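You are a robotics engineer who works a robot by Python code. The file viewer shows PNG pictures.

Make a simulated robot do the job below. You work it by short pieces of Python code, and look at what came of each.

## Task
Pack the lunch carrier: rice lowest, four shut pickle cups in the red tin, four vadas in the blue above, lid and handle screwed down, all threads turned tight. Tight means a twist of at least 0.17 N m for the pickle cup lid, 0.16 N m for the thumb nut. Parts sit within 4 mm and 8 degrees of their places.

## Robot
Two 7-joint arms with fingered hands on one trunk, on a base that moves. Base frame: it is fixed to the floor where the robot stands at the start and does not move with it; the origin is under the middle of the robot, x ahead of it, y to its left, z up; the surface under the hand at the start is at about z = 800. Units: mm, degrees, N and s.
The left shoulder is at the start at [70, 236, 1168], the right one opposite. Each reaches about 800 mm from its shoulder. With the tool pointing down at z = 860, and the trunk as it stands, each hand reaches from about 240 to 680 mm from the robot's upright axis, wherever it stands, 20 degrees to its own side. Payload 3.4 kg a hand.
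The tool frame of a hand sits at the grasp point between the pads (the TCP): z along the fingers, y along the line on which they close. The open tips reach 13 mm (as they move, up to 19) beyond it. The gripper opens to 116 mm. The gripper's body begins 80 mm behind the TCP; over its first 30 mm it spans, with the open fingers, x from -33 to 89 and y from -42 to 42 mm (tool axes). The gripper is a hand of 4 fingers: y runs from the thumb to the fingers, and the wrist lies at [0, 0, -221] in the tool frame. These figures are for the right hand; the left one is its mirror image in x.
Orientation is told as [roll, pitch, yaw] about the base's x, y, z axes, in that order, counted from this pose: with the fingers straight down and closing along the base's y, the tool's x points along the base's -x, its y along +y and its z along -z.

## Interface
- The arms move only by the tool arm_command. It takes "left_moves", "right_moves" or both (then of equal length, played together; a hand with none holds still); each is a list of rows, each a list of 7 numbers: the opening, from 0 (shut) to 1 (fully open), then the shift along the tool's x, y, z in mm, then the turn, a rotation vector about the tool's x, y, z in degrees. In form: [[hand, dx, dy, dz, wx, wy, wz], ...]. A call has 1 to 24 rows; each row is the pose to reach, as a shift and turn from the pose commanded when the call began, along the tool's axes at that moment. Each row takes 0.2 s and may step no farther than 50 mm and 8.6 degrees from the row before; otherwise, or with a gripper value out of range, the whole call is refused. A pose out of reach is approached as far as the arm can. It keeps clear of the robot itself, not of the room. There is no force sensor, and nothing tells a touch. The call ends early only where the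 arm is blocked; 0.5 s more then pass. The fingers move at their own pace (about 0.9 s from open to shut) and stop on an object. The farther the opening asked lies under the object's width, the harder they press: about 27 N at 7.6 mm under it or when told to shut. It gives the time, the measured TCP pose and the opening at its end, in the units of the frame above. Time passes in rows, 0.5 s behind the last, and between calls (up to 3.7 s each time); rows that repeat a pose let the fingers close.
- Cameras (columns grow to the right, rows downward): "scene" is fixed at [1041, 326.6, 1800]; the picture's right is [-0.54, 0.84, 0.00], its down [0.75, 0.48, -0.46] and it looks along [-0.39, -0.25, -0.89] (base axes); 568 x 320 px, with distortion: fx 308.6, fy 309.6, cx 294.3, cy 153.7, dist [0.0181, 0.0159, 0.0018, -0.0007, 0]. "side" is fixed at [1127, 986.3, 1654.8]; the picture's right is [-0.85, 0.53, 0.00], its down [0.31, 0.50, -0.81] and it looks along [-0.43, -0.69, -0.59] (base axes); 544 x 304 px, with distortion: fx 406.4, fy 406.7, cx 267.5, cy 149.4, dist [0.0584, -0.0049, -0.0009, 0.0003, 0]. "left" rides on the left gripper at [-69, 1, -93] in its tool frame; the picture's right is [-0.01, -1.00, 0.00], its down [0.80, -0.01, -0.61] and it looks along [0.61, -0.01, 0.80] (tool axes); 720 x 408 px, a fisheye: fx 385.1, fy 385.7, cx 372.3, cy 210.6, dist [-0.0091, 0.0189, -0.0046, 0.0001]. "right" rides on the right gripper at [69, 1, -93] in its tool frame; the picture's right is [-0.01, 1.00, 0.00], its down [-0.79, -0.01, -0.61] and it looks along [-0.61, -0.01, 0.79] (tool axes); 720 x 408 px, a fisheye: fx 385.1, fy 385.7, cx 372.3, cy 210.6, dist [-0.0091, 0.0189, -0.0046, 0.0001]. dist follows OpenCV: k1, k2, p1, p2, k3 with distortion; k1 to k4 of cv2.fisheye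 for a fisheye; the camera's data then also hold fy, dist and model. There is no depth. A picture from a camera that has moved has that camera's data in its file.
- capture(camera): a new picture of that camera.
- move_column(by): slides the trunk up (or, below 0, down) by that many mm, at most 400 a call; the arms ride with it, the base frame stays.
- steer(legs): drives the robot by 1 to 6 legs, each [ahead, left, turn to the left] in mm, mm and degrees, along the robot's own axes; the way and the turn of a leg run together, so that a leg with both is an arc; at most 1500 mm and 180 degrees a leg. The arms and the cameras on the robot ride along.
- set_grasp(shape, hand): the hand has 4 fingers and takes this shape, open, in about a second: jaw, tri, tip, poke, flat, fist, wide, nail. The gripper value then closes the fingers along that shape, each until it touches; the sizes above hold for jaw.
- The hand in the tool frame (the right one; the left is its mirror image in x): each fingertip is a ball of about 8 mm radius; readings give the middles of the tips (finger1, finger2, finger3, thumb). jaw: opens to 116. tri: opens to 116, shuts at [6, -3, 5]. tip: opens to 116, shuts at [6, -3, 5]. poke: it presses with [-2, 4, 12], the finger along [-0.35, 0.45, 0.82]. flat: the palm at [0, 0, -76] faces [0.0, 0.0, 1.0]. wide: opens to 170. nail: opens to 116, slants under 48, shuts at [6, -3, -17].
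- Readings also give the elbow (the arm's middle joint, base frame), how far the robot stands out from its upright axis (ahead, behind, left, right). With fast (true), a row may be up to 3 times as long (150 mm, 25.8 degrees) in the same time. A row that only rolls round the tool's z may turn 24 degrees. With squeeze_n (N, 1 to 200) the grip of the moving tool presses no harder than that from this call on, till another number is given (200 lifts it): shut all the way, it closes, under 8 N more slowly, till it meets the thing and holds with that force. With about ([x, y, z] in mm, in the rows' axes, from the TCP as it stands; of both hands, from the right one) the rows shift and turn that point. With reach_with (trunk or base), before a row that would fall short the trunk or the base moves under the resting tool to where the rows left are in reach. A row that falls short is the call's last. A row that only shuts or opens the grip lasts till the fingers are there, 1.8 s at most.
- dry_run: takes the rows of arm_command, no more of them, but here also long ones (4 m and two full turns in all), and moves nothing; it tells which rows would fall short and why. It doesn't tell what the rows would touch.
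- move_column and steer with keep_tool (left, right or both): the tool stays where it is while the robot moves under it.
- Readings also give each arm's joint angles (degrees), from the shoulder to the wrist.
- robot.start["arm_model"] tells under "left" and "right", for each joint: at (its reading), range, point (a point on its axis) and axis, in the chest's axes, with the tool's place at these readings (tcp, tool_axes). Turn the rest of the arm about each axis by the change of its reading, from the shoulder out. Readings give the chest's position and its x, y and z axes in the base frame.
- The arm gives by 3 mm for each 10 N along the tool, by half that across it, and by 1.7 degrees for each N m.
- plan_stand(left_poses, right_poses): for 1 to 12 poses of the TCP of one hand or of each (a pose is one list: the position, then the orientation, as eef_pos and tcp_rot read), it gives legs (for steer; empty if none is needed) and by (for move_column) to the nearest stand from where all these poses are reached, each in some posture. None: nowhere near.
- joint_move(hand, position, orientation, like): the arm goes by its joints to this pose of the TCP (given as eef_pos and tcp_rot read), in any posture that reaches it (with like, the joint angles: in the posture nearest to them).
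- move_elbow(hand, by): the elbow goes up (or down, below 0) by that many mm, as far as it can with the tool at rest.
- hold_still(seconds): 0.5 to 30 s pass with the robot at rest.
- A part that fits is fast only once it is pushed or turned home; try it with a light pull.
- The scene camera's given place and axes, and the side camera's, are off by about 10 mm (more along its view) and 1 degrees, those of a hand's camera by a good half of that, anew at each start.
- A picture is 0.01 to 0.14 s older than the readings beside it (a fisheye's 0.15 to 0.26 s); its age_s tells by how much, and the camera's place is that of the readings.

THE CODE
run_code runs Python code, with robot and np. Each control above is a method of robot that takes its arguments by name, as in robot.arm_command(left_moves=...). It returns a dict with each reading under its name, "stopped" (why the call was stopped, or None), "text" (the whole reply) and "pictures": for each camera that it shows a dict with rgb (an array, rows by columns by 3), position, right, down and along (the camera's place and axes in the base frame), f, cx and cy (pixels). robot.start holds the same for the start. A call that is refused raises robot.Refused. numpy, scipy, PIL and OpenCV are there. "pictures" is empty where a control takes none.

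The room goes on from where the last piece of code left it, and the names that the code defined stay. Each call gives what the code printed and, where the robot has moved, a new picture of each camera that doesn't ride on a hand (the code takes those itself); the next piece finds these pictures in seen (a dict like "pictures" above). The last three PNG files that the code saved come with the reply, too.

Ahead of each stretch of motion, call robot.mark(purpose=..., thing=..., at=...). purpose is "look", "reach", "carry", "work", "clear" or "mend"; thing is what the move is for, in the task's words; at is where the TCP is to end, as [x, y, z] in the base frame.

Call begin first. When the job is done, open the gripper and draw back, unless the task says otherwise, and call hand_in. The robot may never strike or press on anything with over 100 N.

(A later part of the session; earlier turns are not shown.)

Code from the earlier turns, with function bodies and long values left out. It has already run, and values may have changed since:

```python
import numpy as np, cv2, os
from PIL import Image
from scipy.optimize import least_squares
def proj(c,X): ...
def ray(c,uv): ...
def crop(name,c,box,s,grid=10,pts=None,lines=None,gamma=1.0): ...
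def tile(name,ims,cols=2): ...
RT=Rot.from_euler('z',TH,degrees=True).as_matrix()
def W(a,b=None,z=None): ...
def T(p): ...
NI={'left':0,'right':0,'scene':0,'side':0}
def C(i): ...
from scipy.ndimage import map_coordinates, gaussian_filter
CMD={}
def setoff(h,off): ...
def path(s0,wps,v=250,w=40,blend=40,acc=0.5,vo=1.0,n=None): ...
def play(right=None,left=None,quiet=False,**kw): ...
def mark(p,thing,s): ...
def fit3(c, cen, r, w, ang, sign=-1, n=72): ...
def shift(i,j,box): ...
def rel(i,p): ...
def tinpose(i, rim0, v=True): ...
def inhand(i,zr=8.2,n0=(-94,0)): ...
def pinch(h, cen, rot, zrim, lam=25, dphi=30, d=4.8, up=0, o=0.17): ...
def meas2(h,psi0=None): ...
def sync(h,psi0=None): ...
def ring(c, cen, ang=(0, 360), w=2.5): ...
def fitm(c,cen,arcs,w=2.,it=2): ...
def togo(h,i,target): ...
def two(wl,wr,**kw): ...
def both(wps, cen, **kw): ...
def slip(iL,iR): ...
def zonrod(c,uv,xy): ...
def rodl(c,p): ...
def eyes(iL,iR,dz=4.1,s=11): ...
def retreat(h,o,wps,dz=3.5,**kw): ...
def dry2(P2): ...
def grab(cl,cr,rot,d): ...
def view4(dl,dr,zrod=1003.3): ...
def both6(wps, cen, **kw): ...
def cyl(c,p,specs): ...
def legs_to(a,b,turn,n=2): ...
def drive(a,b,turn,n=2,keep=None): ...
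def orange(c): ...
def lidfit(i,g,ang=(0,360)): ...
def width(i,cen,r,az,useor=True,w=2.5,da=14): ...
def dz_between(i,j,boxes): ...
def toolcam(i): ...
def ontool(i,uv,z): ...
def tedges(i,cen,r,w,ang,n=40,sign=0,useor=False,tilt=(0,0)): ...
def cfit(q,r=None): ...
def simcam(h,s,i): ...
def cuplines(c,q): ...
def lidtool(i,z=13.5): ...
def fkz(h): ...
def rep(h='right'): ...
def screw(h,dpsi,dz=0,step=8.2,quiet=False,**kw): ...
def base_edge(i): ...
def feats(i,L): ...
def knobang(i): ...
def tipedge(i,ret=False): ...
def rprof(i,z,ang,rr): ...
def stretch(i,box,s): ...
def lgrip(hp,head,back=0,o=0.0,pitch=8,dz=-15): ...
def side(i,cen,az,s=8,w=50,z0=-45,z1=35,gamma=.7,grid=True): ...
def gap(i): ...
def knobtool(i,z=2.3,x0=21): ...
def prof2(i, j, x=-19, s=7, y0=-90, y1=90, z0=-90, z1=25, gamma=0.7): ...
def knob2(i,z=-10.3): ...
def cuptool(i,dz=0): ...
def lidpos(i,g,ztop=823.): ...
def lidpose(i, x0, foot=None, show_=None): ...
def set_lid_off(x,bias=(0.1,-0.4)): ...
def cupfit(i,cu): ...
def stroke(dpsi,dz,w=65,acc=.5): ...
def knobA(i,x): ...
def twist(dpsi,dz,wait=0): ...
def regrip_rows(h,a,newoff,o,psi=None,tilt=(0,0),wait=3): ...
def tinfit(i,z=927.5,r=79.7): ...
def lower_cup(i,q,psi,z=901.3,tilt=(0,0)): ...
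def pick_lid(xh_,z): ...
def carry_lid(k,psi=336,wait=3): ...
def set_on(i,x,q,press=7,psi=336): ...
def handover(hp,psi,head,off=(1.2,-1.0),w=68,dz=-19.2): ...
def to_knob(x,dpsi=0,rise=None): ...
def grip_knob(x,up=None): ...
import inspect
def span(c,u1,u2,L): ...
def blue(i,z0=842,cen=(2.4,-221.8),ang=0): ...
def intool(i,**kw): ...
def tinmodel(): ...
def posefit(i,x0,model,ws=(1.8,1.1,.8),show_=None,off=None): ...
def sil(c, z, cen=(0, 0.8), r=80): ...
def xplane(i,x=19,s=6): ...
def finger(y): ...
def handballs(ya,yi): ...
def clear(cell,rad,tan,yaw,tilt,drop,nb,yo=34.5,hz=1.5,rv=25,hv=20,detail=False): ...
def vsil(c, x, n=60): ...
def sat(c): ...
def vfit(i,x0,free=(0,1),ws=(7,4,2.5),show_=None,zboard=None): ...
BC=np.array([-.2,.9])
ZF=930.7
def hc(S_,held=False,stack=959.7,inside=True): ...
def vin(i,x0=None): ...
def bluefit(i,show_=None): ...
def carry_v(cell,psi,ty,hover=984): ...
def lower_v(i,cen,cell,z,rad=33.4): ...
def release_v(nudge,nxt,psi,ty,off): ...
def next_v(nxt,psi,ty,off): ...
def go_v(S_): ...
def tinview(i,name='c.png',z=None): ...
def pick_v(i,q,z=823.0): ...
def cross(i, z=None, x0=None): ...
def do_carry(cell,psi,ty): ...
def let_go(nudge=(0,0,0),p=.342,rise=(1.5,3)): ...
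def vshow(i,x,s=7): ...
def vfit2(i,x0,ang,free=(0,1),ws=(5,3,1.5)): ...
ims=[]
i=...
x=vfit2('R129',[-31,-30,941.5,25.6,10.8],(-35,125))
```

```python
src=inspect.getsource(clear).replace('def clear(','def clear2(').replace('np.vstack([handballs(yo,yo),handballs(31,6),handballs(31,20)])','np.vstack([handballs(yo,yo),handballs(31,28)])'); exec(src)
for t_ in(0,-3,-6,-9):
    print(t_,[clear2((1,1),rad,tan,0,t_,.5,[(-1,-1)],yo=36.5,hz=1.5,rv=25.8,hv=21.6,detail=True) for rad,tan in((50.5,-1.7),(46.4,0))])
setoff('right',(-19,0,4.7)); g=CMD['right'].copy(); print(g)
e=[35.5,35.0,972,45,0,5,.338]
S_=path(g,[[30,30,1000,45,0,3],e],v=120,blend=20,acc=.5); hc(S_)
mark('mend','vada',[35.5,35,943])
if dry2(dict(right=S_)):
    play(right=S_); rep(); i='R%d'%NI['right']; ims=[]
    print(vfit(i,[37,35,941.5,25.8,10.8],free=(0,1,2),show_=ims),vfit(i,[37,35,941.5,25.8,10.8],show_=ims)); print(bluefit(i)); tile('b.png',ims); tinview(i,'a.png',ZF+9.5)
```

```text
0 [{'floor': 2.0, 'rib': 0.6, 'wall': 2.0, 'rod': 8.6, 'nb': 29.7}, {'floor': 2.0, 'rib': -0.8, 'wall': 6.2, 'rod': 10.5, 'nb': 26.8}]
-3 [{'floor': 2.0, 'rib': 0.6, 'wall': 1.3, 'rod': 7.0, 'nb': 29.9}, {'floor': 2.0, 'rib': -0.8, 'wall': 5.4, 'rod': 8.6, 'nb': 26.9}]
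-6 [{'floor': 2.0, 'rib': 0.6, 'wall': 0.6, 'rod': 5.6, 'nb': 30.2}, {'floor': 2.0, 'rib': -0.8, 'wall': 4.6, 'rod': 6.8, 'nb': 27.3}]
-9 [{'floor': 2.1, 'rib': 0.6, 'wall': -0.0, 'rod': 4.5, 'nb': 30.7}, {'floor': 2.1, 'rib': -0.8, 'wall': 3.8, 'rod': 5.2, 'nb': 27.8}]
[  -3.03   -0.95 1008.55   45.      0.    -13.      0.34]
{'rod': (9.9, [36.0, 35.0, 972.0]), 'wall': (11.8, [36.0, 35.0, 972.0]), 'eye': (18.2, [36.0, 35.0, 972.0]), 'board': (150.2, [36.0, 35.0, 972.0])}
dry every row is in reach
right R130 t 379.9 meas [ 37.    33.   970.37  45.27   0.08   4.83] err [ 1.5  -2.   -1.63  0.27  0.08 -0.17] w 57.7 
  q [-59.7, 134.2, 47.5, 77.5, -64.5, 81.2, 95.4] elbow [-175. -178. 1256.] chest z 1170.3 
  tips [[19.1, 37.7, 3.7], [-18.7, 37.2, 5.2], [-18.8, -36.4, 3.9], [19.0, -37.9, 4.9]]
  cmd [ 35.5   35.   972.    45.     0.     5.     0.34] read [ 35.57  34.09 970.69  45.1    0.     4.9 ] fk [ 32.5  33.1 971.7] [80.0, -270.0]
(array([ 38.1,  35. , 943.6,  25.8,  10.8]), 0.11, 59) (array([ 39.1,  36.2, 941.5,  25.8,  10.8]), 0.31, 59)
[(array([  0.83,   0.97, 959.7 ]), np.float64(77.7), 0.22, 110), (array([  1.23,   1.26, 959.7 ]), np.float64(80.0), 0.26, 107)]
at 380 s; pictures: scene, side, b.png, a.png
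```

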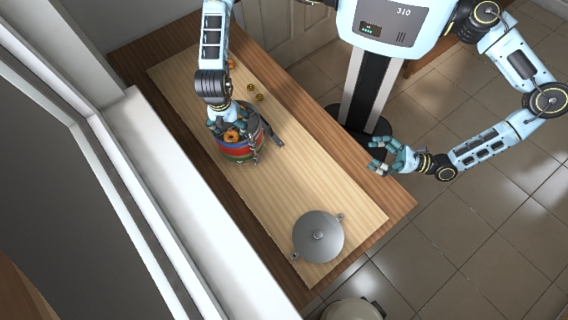

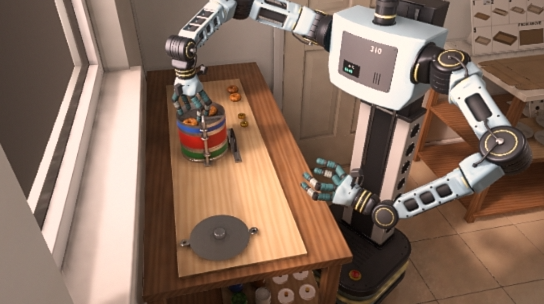

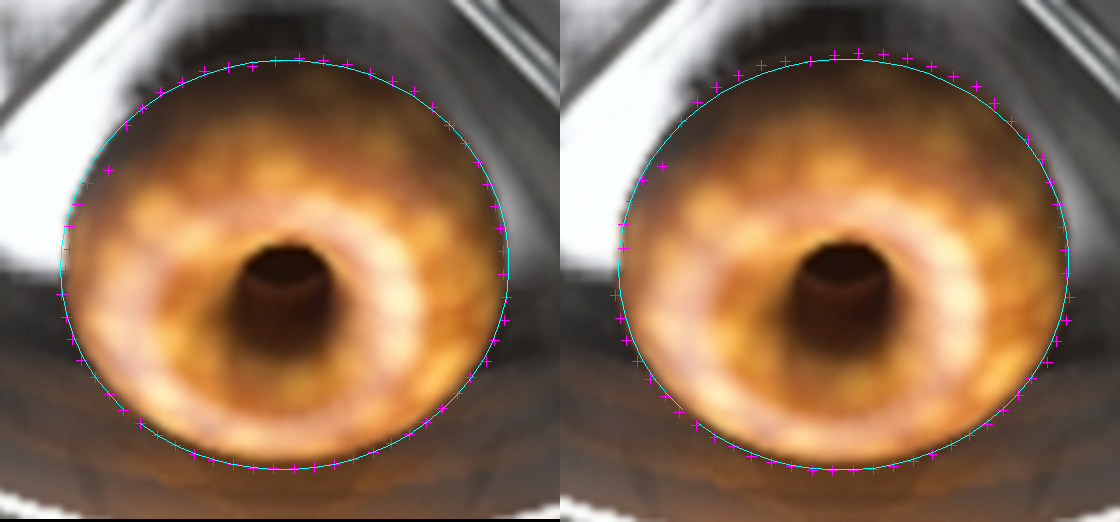

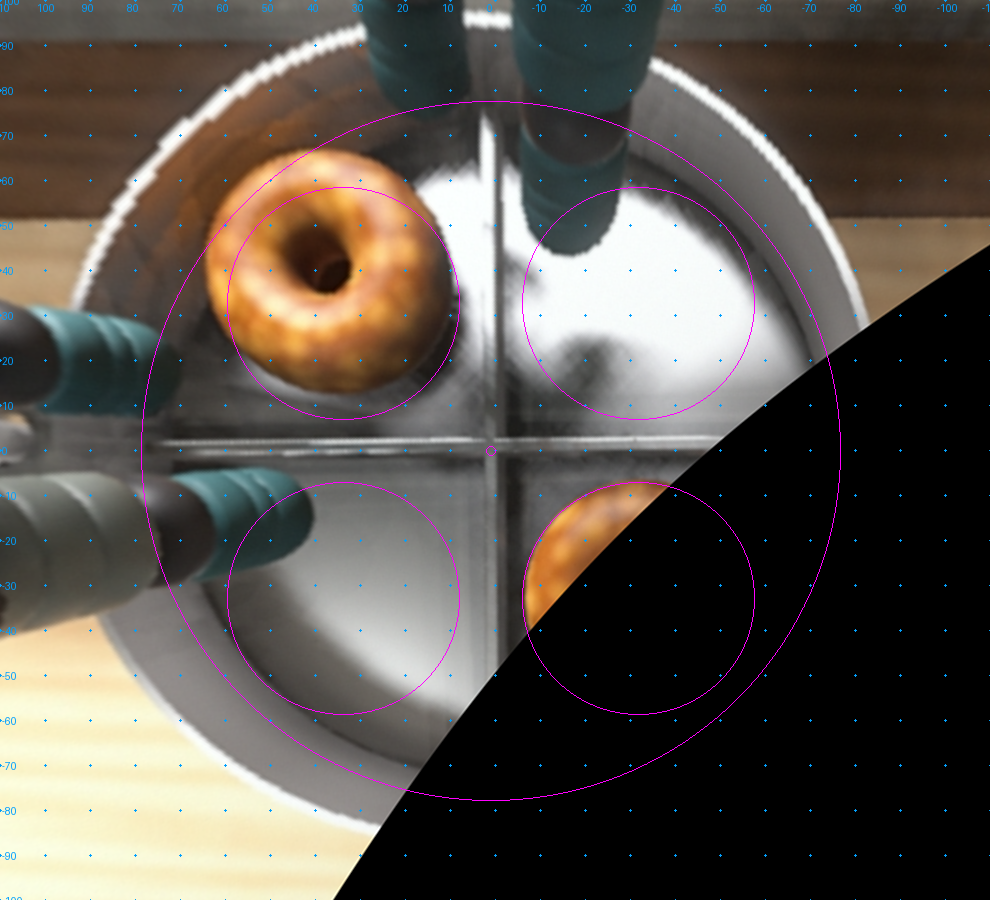

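```python
g=CMD['right'].copy(); tg=togo('right','R130',[37.9,35.2,943.3,*g[3:]]); tg[3:]=g[3:]; print(tg)
s=tg.copy(); s[6]=.25
play(right=np.vstack([path(g,[[tg[0],tg[1],964],tg],v=60,blend=3,acc=.4),[tg,s]]),squeeze_n=10); rep(); i='R%d'%NI['right']; x,im=vin(i); print(bluefit(i),cross(i)); tinview(i,'a.png',ZF+9.5)
```

```text
[ 36.4   37.2  944.93  45.     0.     5.     0.34]
right R131 t 382.8 meas [ 36.79  35.25 946.05  45.2    0.06   4.77] err [ 0.38 -1.96  1.12  0.2   0.06 -0.23] w 42.9 
  q [-62.2, 134.9, 46.4, 77.4, -64.8, 77.7, 95.7] elbow [-170. -177. 1251.] chest z 1170.3 
  tips [[18.3, 28.6, 4.8], [-19.1, 30.2, 5.4], [-19.2, -31.2, 5.4], [19.1, -29.3, 5.1]]
  cmd [ 36.4   37.2  944.93  45.     0.     5.     0.25] read [ 35.9   37.19 944.83  45.2    0.1    4.8 ] fk [ 33.5  35.4 946.5] [80.0, -270.0]
vada (array([ 36.3,  34.7, 945. ,  25.8,  10.8]), 0.15, 60) minus pinch [-0.5 -0.5 -1.1]
[(array([  0.06,   2.  , 959.7 ]), np.float64(77.7), 0.3, 107), (array([ -1.13,   0.52, 959.7 ]), np.float64(80.0), 0.26, 105)] [1.5 0.6]
at 383 s; pictures: scene, side, a.png
```

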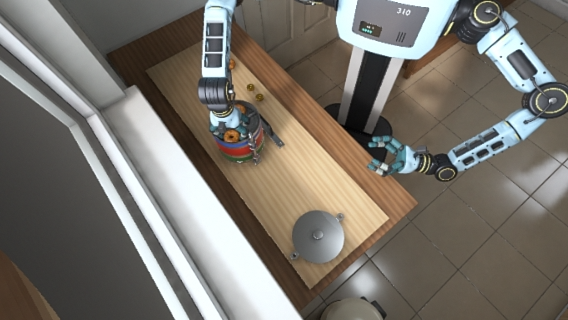

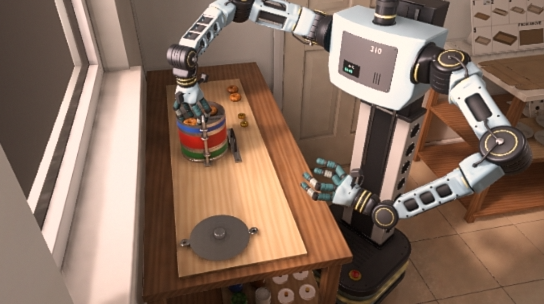

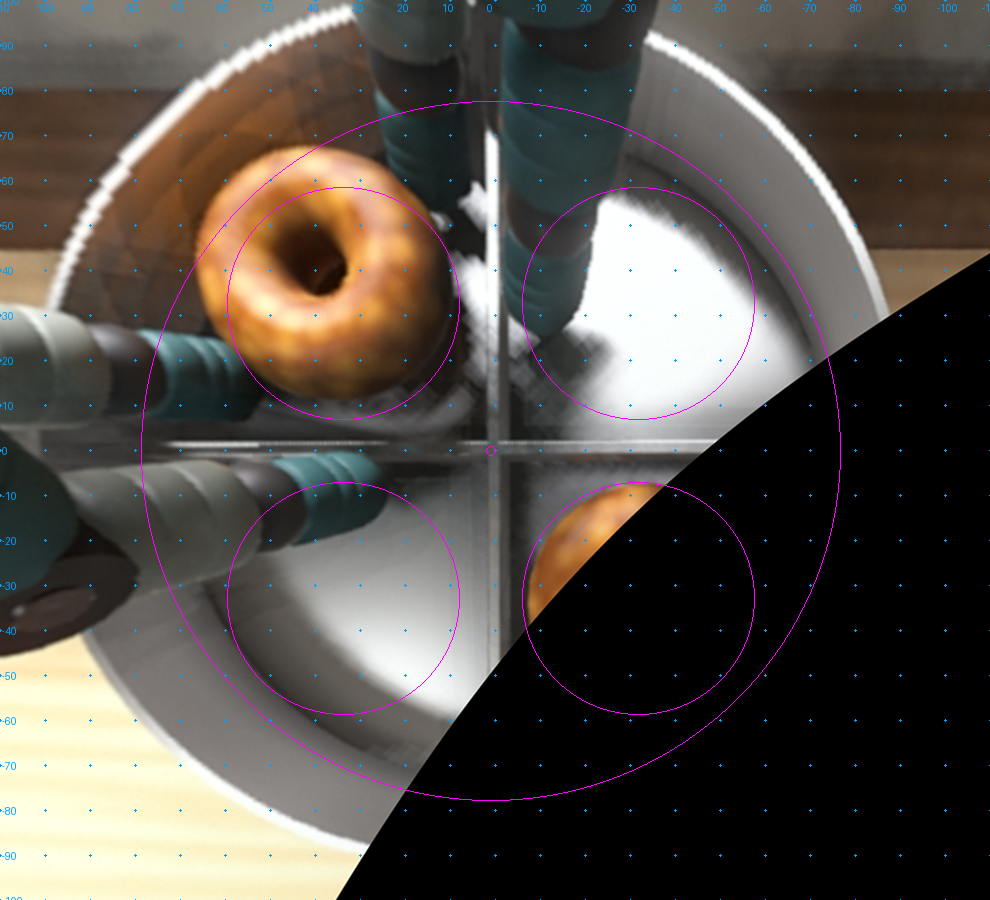

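```python
i=let_go((-4.4,-2.4,.6)); tinview(i,'a.png',ZF+10.8); print(vfit(i,[33,33,942.5,25.8,10.8]),bluefit(i),cross(i))
nb=[(1,-1),(-1,1),(-1,-1)]
for t_ in(-18,-21,-24,-27):
    for drop in(2,4,6,8): print(t_,drop,'held',clear2((1,1),47,0,0,t_,drop,nb,yo=31,hz=1.3,rv=25.8,hv=21.6,detail=True),'open',clear2((1,1),47,0,0,t_,drop,nb,yo=36.5,hz=1.3,rv=25.8,hv=21.6,detail=True))
```

```text
right R132 t 385.2 meas [  28.85   27.76 1000.16   45.23    0.18    4.77] err [ 1.68 -1.95  0.16  0.23  0.18 -0.23] w 58.0 
  q [-54.4, 133.2, 46.0, 79.8, -63.2, 83.9, 95.8] elbow [-183. -189. 1272.] chest z 1170.3 
  tips [[19.6, 36.9, 6.0], [-19.7, 37.7, 4.5], [-19.5, -37.1, 4.8], [19.8, -36.8, 4.5]]
(array([ 31.8,  33.3, 942.5,  25.8,  10.8]), 0.41, 60) [(array([ -1.13,   0.08, 959.7 ]), np.float64(77.7), 0.26, 112), (array([  0.06,  -0.07, 959.7 ]), np.float64(80.0), 0.25, 105)] [-0.1  6.5]
-18 2 held {'floor': 3.7, 'rib': 2.9, 'wall': 3.6, 'rod': 4.3, 'nb': -6.1} open {'floor': 3.7, 'rib': -1.0, 'wall': 1.5, 'rod': 1.6, 'nb': -6.1}
-18 4 held {'floor': 5.7, 'rib': 2.9, 'wall': 4.8, 'rod': 4.3, 'nb': -4.1} open {'floor': 5.7, 'rib': -1.0, 'wall': 2.2, 'rod': 1.6, 'nb': -4.1}
-18 6 held {'floor': 7.7, 'rib': 3.2, 'wall': 5.7, 'rod': 4.3, 'nb': -2.1} open {'floor': 7.7, 'rib': -0.0, 'wall': 2.9, 'rod': 1.6, 'nb': -2.1}
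-18 8 held {'floor': 9.7, 'rib': 4.2, 'wall': 6.5, 'rod': 4.3, 'nb': -0.1} open {'floor': 9.7, 'rib': 1.7, 'wall': 4.0, 'rod': 1.6, 'nb': -0.1}
-21 2 held {'floor': 3.9, 'rib': 2.6, 'wall': 2.6, 'rod': 3.9, 'nb': -4.1} open {'floor': 3.9, 'rib': -1.3, 'wall': 0.6, 'rod': 1.1, 'nb': -4.1}
-21 4 held {'floor': 5.9, 'rib': 2.6, 'wall': 3.9, 'rod': 3.9, 'nb': -2.1} open {'floor': 5.9, 'rib': -1.3, 'wall': 1.5, 'rod': 1.1, 'nb': -2.1}
-21 6 held {'floor': 7.9, 'rib': 3.0, 'wall': 4.9, 'rod': 3.9, 'nb': -0.1} open {'floor': 7.9, 'rib': -0.1, 'wall': 2.2, 'rod': 1.1, 'nb': -0.1}
-21 8 held {'floor': 9.9, 'rib': 4.0, 'wall': 5.8, 'rod': 3.9, 'nb': 1.9} open {'floor': 9.9, 'rib': 1.8, 'wall': 3.3, 'rod': 1.1, 'nb': 1.9}
-24 2 held {'floor': 4.0, 'rib': 2.3, 'wall': 1.6, 'rod': 3.8, 'nb': -2.1} open {'floor': 4.0, 'rib': -1.5, 'wall': -0.4, 'rod': 1.0, 'nb': -2.1}
-24 4 held {'floor': 6.0, 'rib': 2.3, 'wall': 2.9, 'rod': 3.8, 'nb': -0.1} open {'floor': 6.0, 'rib': -1.5, 'wall': 0.8, 'rod': 1.0, 'nb': -0.1}
-24 6 held {'floor': 8.0, 'rib': 2.8, 'wall': 4.2, 'rod': 3.8, 'nb': 1.9} open {'floor': 8.0, 'rib': -0.0, 'wall': 1.5, 'rod': 1.0, 'nb': 1.9}
-24 8 held {'floor': 10.0, 'rib': 3.9, 'wall': 5.0, 'rod': 3.8, 'nb': 3.9} open {'floor': 10.0, 'rib': 1.9, 'wall': 2.6, 'rod': 1.0, 'nb': 3.9}
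-27 2 held {'floor': 4.2, 'rib': 2.1, 'wall': 0.6, 'rod': 3.9, 'nb': -0.1} open {'floor': 4.2, 'rib': -1.8, 'wall': -1.3, 'rod': 1.3, 'nb': -0.1}
-27 4 held {'floor': 6.2, 'rib': 2.1, 'wall': 1.9, 'rod': 3.9, 'nb': 1.9} open {'floor': 6.2, 'rib': -1.7, 'wall': 0.1, 'rod': 1.3, 'nb': 1.9}
-27 6 held {'floor': 8.2, 'rib': 2.6, 'wall': 3.4, 'rod': 3.9, 'nb': 3.9} open {'floor': 8.2, 'rib': 0.1, 'wall': 0.8, 'rod': 1.3, 'nb': 3.9}
-27 8 held {'floor': 10.2, 'rib': 3.8, 'wall': 4.3, 'rod': 3.9, 'nb': 5.9} open {'floor': 10.2, 'rib': 2.1, 'wall': 1.8, 'rod': 1.3, 'nb': 5.9}
at 385 s; pictures: scene, side, a.png
```

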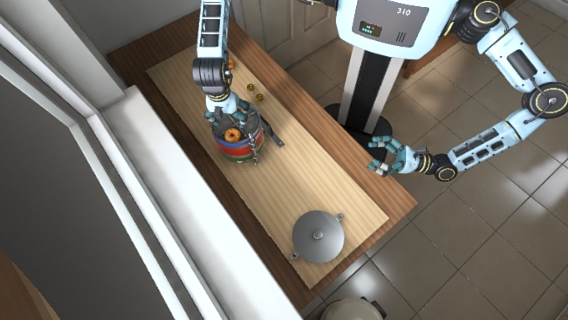

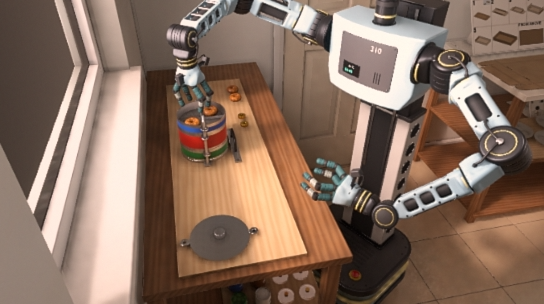

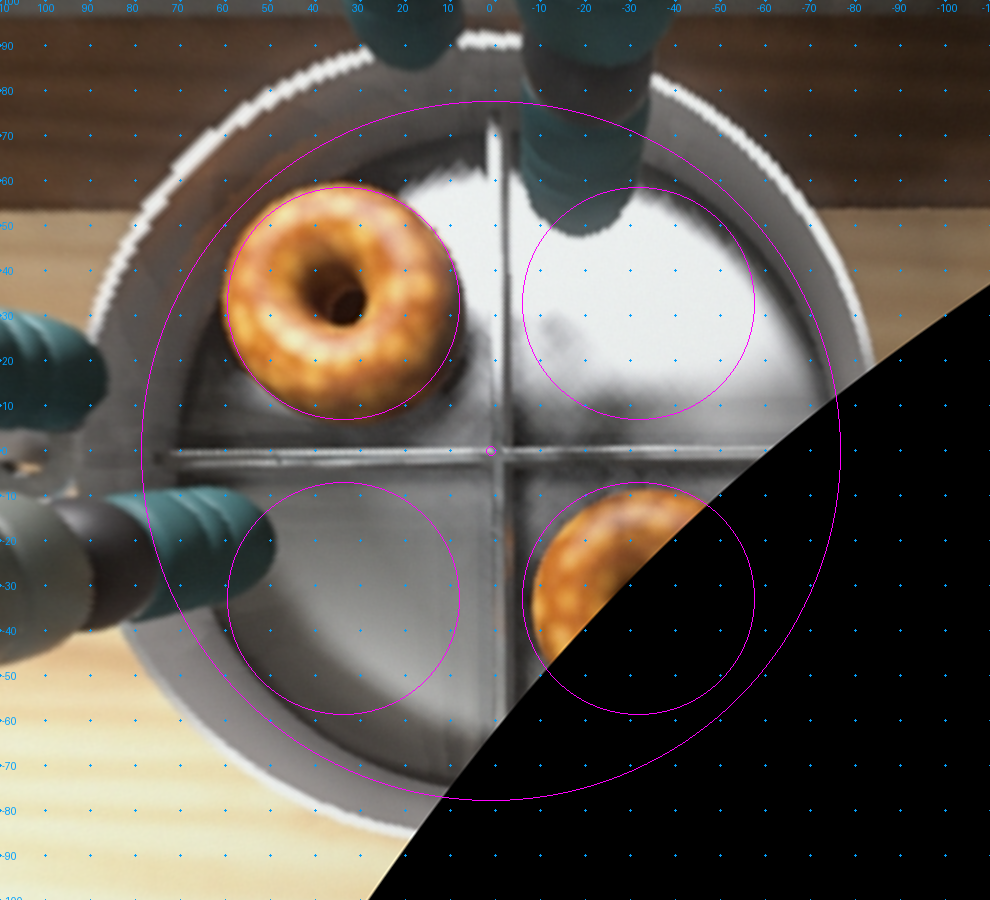

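```python
go_v(next_v((-162.5,-325),135,-24,(19,0,4.7)))
```

```text
{'rod': (26.8, [-0.0, 1.0, 1010.0]), 'wall': (42.2, [-0.0, 1.0, 1010.0]), 'eye': (46.6, [-0.0, 1.0, 1010.0]), 'board': (38.9, [-162.0, -325.0, 860.0])}
17
dry every row is in reach
right R133 t 389.8 meas [-161.16 -325.42  859.7   134.93    0.16  -24.17] err [ 1.34 -0.42 -0.3  -0.07  0.16 -0.17] w 59.7 
  q [-54.0, 50.9, 60.7, 98.0, -92.5, 108.3, -37.6] elbow [-417. -372. 1068.] chest z 1170.8 
  tips [[18.8, 37.7, 4.8], [-19.7, 37.7, 4.5], [-19.2, -37.2, 4.9], [19.3, -37.7, 5.3]]
  cmd [-162.5  -325.    860.    135.      0.    -24.      0.36] read [-162.34 -325.78  859.4   134.88    0.09  -24.3 ] fk [-164.2 -324.7  860.9] [210.0, -130.0]
(array([-164.2, -323.5,  821.9,   25.8,   10.8]), 0.1, 60)
(array([-164.2, -323.5,  821.8,   25.8,   10.8]), 0.09, 60)
at 390 s; pictures: scene, side, a.png, b.png
```

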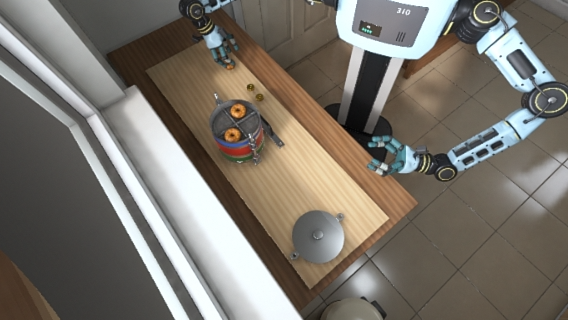

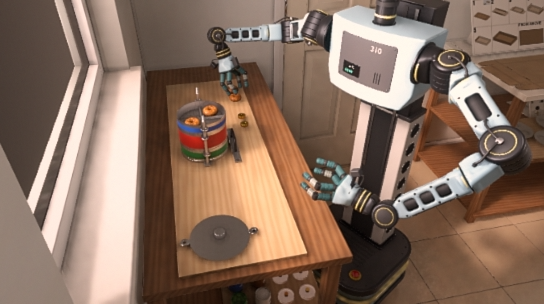

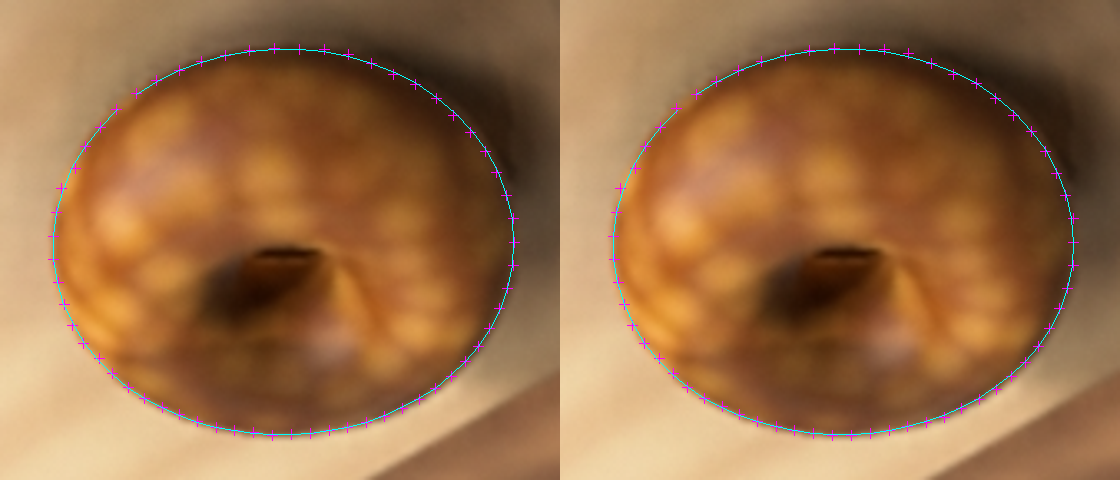

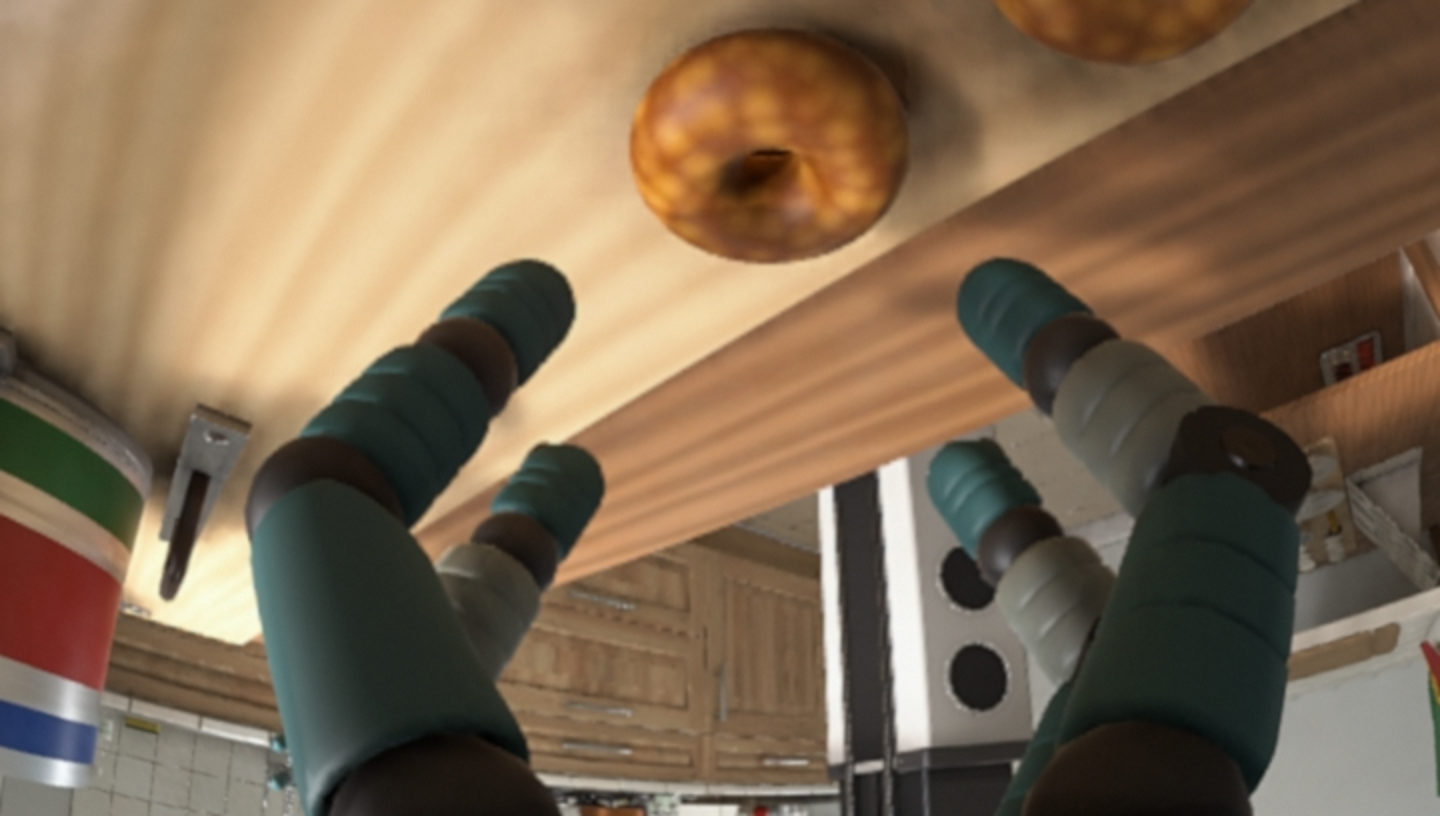

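```python
i=pick_v('R133',(-164.3,-323.3),823.2)
```

```text
[-165.64 -322.88  823.5   135.      0.    -24.      0.35]
right R134 t 392.6 meas [-163.84 -324.04  823.12  135.03    0.11  -24.32] err [ 1.8  -1.16 -0.39  0.03  0.11 -0.32] w 41.2 
  q [-53.2, 50.1, 54.8, 96.1, -94.5, 103.1, -39.6] elbow [-418. -370. 1062.] chest z 1170.8 
  tips [[18.5, 30.7, 5.2], [-19.3, 19.8, 3.1], [-18.6, -19.6, 3.2], [19.1, -30.8, 5.0]]
  cmd [-165.64 -322.88  823.5   135.      0.    -24.      0.25] read [-165.25 -323.26  823.1   135.08    0.09  -24.3 ] fk [-167.5 -322.8  824.3] [210.0, -130.0]
vada (array([-162.4, -325.8,  823. ,   25.8,   10.8]), 0.15, 57) minus pinch [ 1.4 -1.8 -0.1]
at 393 s; pictures: scene, side, a.png, b.png
```

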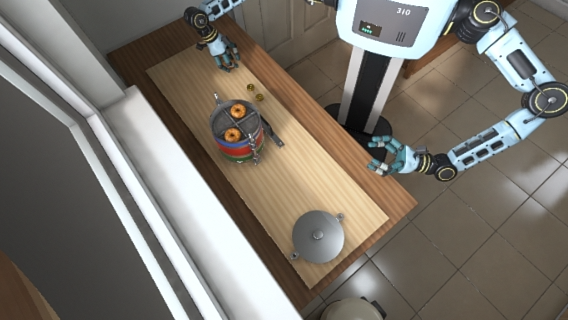

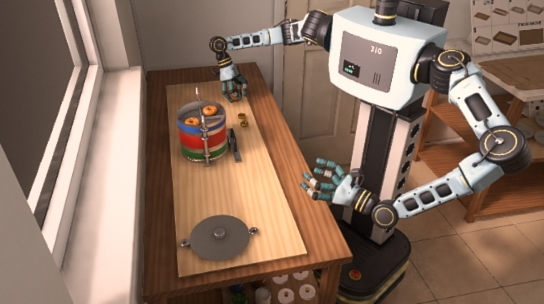

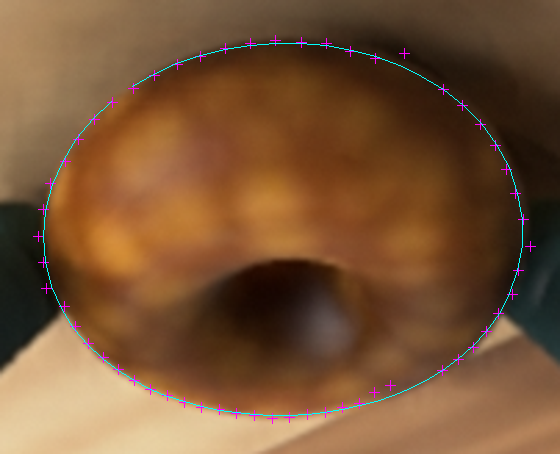

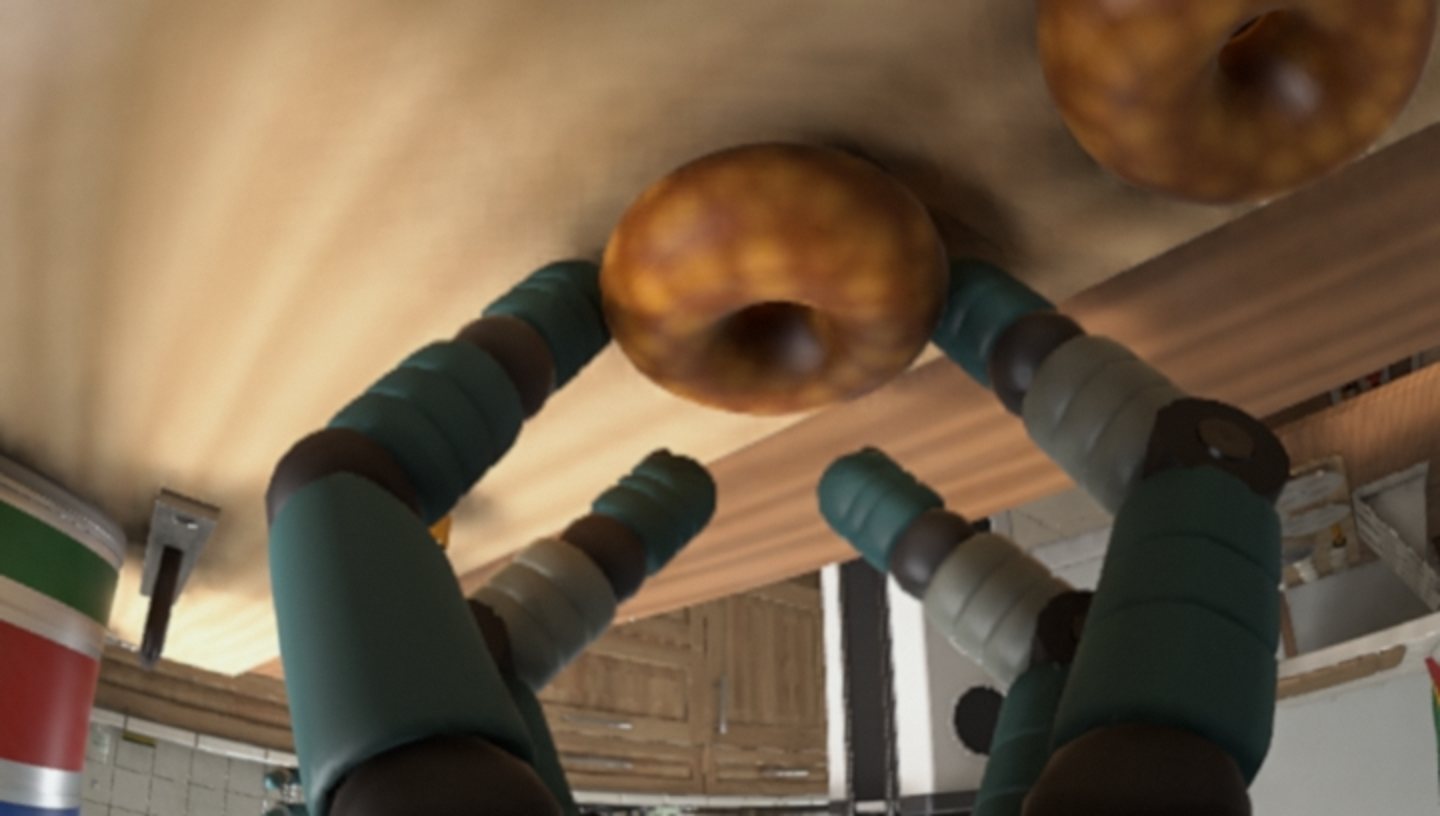

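```python
i=do_carry((1,-1),135,-24)
```

```text
{'rod': (11.9, [33.0, -32.0, 984.0]), 'wall': (17.2, [33.0, -32.0, 984.0]), 'eye': (30.1, [33.0, -32.0, 984.0]), 'board': (7.2, [-165.0, -322.0, 830.0])}
dry every row is in reach
right R135 t 396.2 meas [ 34.87 -33.69 981.6  135.09   0.16 -24.24] err [ 1.77 -1.29 -2.4   0.09  0.16 -0.24] w 42.0 
  q [-56.5, 126.3, 38.6, 66.7, -39.1, 84.2, -17.8] elbow [-191. -221. 1248.] chest z 1170.6 
  tips [[18.5, 30.7, 5.2], [-19.9, 25.4, 4.0], [-19.0, -25.0, 4.1], [19.1, -30.8, 5.0]]
  cmd [ 33.1  -32.4  984.   135.     0.   -24.     0.25] read [ 32.03 -33.01 981.42 134.88   0.09 -24.2 ] fk [ 30.1 -35.3 983. ] [200.0, -160.0]
vada (array([ 37.7, -36.7, 982.6,  25.8,  10.8]), 0.19, 57) minus pinch [ 2.8 -3.   1. ]
[(array([ -1.09,  -0.24, 959.7 ]), np.float64(77.7), 0.2, 128), (array([ -1.67,   2.16, 959.7 ]), np.float64(80.0), 0.27, 137)] [ 5.4 -4.4]
at 396 s; pictures: scene, side, a.png, b.png
```

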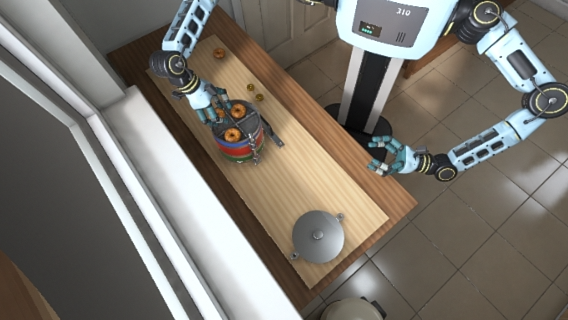

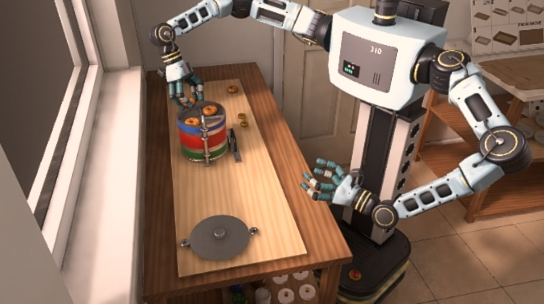

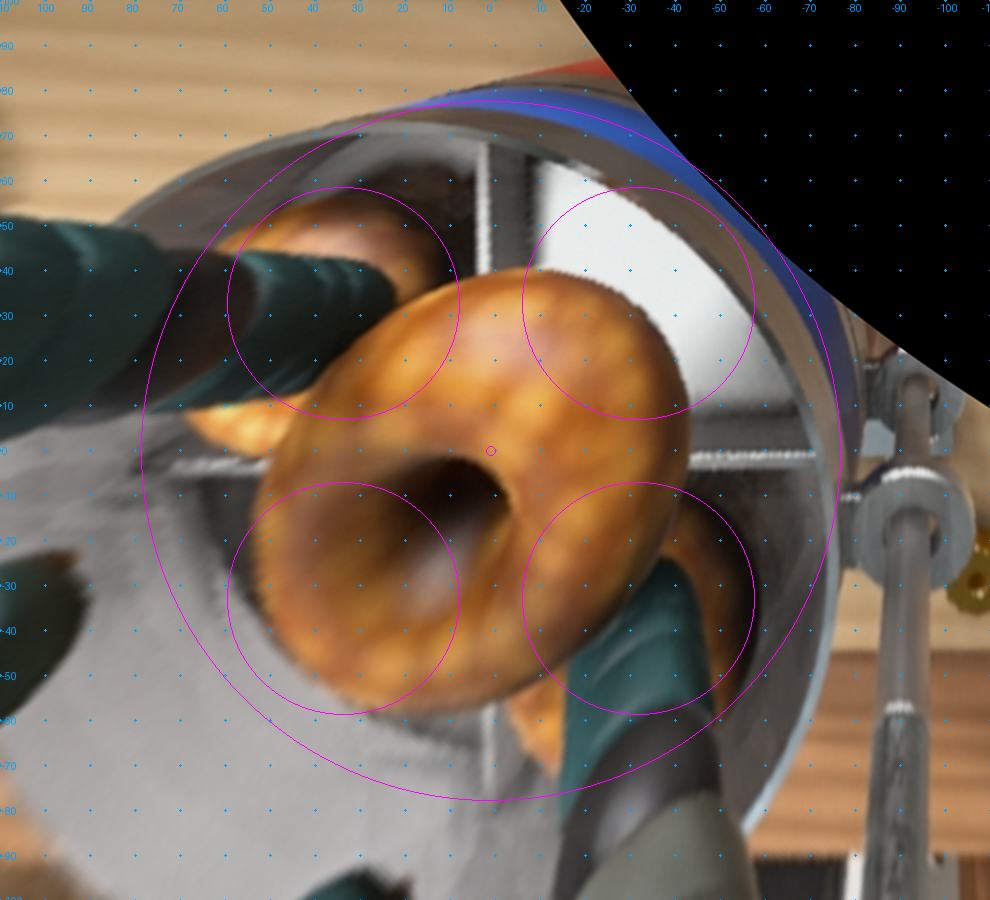

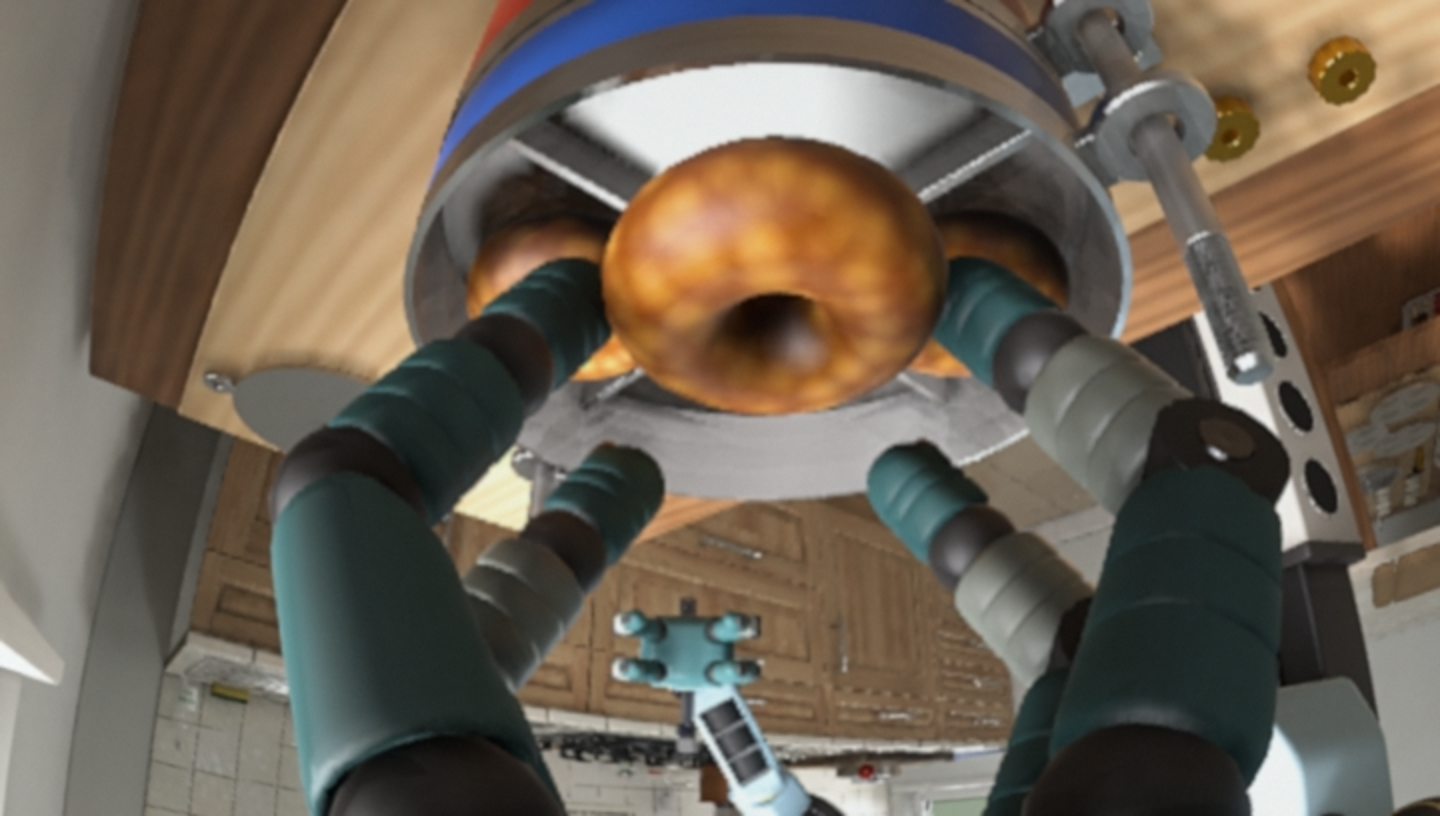

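```python
for rad in(43.5,45,46.5):
    print(rad,clear2((1,1),rad,0,0,-24,5,nb,yo=31,hz=1.3,rv=25.8,hv=21.6,detail=True),clear2((1,1),rad,0,0,-24,6.5,nb,yo=36.5,hz=1.3,rv=25.8,hv=21.6,detail=True))
i=lower_v('R135',(0.2,0.1),(1,-1),949.3,rad=31.6)
print(bluefit(i)); Image.fromarray(C(i)['rgb']).resize((1440,816)).save('b.png'); tinview(i,'a.png',ZF+9.5)
```

```text
43.5 {'floor': 7.0, 'rib': 0.1, 'wall': 5.7, 'rod': 4.1, 'nb': 0.9} {'floor': 8.5, 'rib': 0.3, 'wall': 4.2, 'rod': 1.3, 'nb': 2.4}
45 {'floor': 7.0, 'rib': 1.1, 'wall': 4.8, 'rod': 3.9, 'nb': 0.9} {'floor': 8.5, 'rib': 0.3, 'wall': 3.1, 'rod': 1.1, 'nb': 2.4}
46.5 {'floor': 7.0, 'rib': 2.1, 'wall': 3.9, 'rod': 3.8, 'nb': 0.9} {'floor': 8.5, 'rib': 0.4, 'wall': 2.1, 'rod': 1.0, 'nb': 2.4}
[ 30.03 -30.21 951.7  135.     0.   -24.     0.25]
right R136 t 397.9 meas [ 31.32 -30.11 951.74 135.07   0.13 -24.27] err [ 1.28  0.1   0.03  0.07  0.13 -0.27] w 43.2 
  q [-57.0, 127.7, 33.5, 68.2, -35.8, 79.2, -20.0] elbow [-184. -216. 1246.] chest z 1167.2 
  tips [[18.2, 31.7, 4.7], [-18.7, 27.2, 3.8], [-19.4, -27.0, 4.3], [19.1, -30.8, 5.0]]
  cmd [ 30.03 -30.21 951.7  135.     0.   -24.     0.25] read [ 29.42 -29.24 951.42 134.98   0.09 -24.2 ] fk [ 27.1 -32.1 952.2] [210.0, -150.0]
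vada (array([ 33.8, -32.4, 952.4,  25.8,  10.8]), 0.27, 49) minus pinch [ 2.5 -2.3  0.7]
[(array([ -2.27,   0.53, 959.7 ]), np.float64(77.7), 0.27, 116), (array([ -1.42,   1.28, 959.7 ]), np.float64(80.0), 0.28, 112)]
at 398 s; pictures: scene, side, b.png, a.png
```

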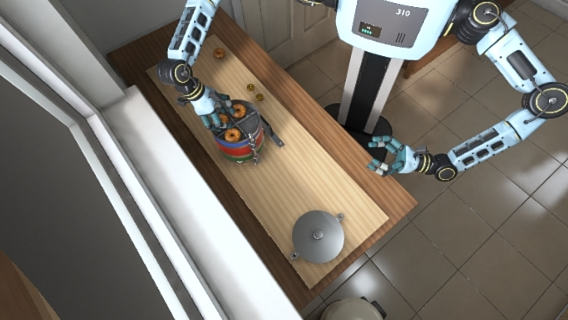

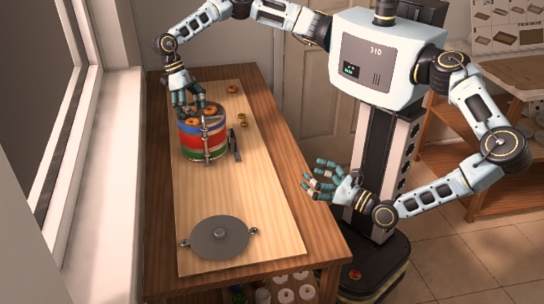

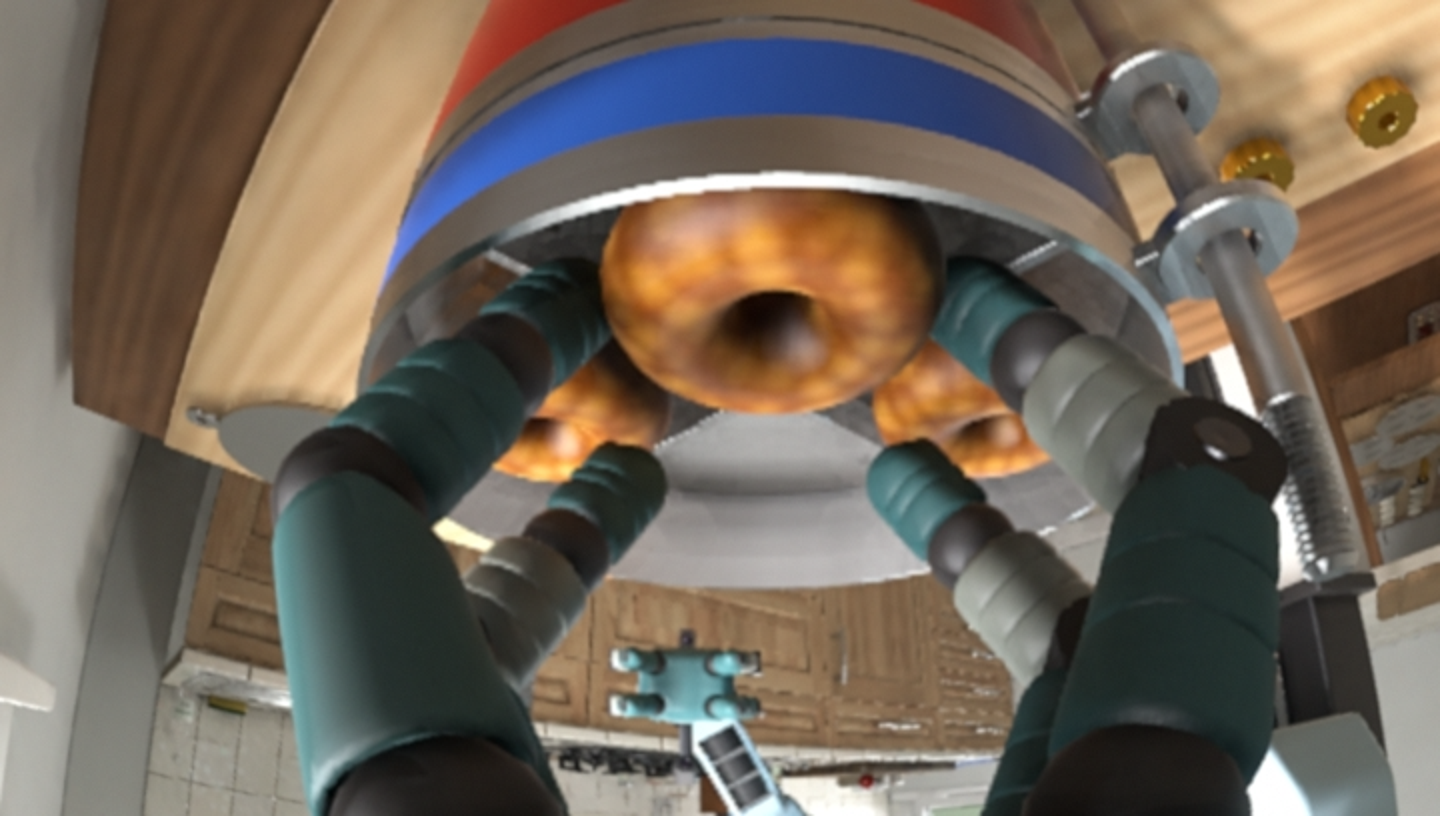

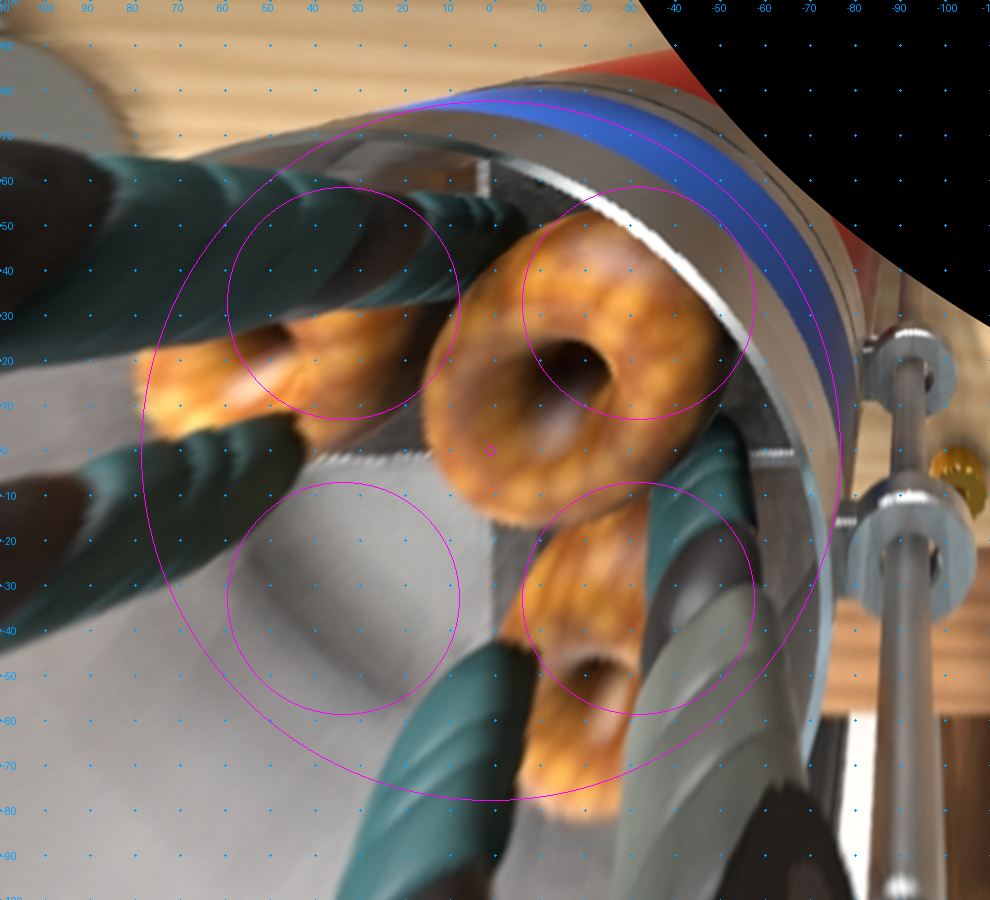

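```python
i=let_go((-.9,.8,-2.6)); tinview(i,'a.png',ZF+11.5); ims=[]
for q in((33,-33),(33,33),(-33,-33)): print(vfit(i,[*q,943,25.8,10.8],show_=ims))
print(bluefit(i)); Image.fromarray(C(i)['rgb']).resize((1440,816)).save('b.png')
```

```text
right R137 t 400.3 meas [ 26.54 -24.99 999.51 134.98   0.2  -24.25] err [ 1.81 -0.12 -0.49 -0.02  0.2  -0.25] w 58.1 
  q [-50.7, 128.1, 33.2, 69.3, -35.6, 83.8, -16.9] elbow [-191. -216. 1265.] chest z 1167.2 
  tips [[18.9, 37.6, 5.5], [-18.8, 37.5, 4.6], [-18.7, -36.9, 4.9], [19.2, -36.6, 4.6]]
(array([ 29.7, -28.2, 943. ,  25.8,  10.8]), 0.11, 41)
(array([ 30.5,  36.1, 943. ,  25.8,  10.8]), 0.24, 58)
(array([-35.4, -31.1, 943. ,  25.8,  10.8]), 0.4, 58)
[(array([  0.48,   0.21, 959.7 ]), np.float64(77.7), 0.44, 95), (array([ -0.94,   2.15, 959.7 ]), np.float64(80.0), 0.44, 85)]
at 400 s; pictures: scene, side, a.png, b.png
```

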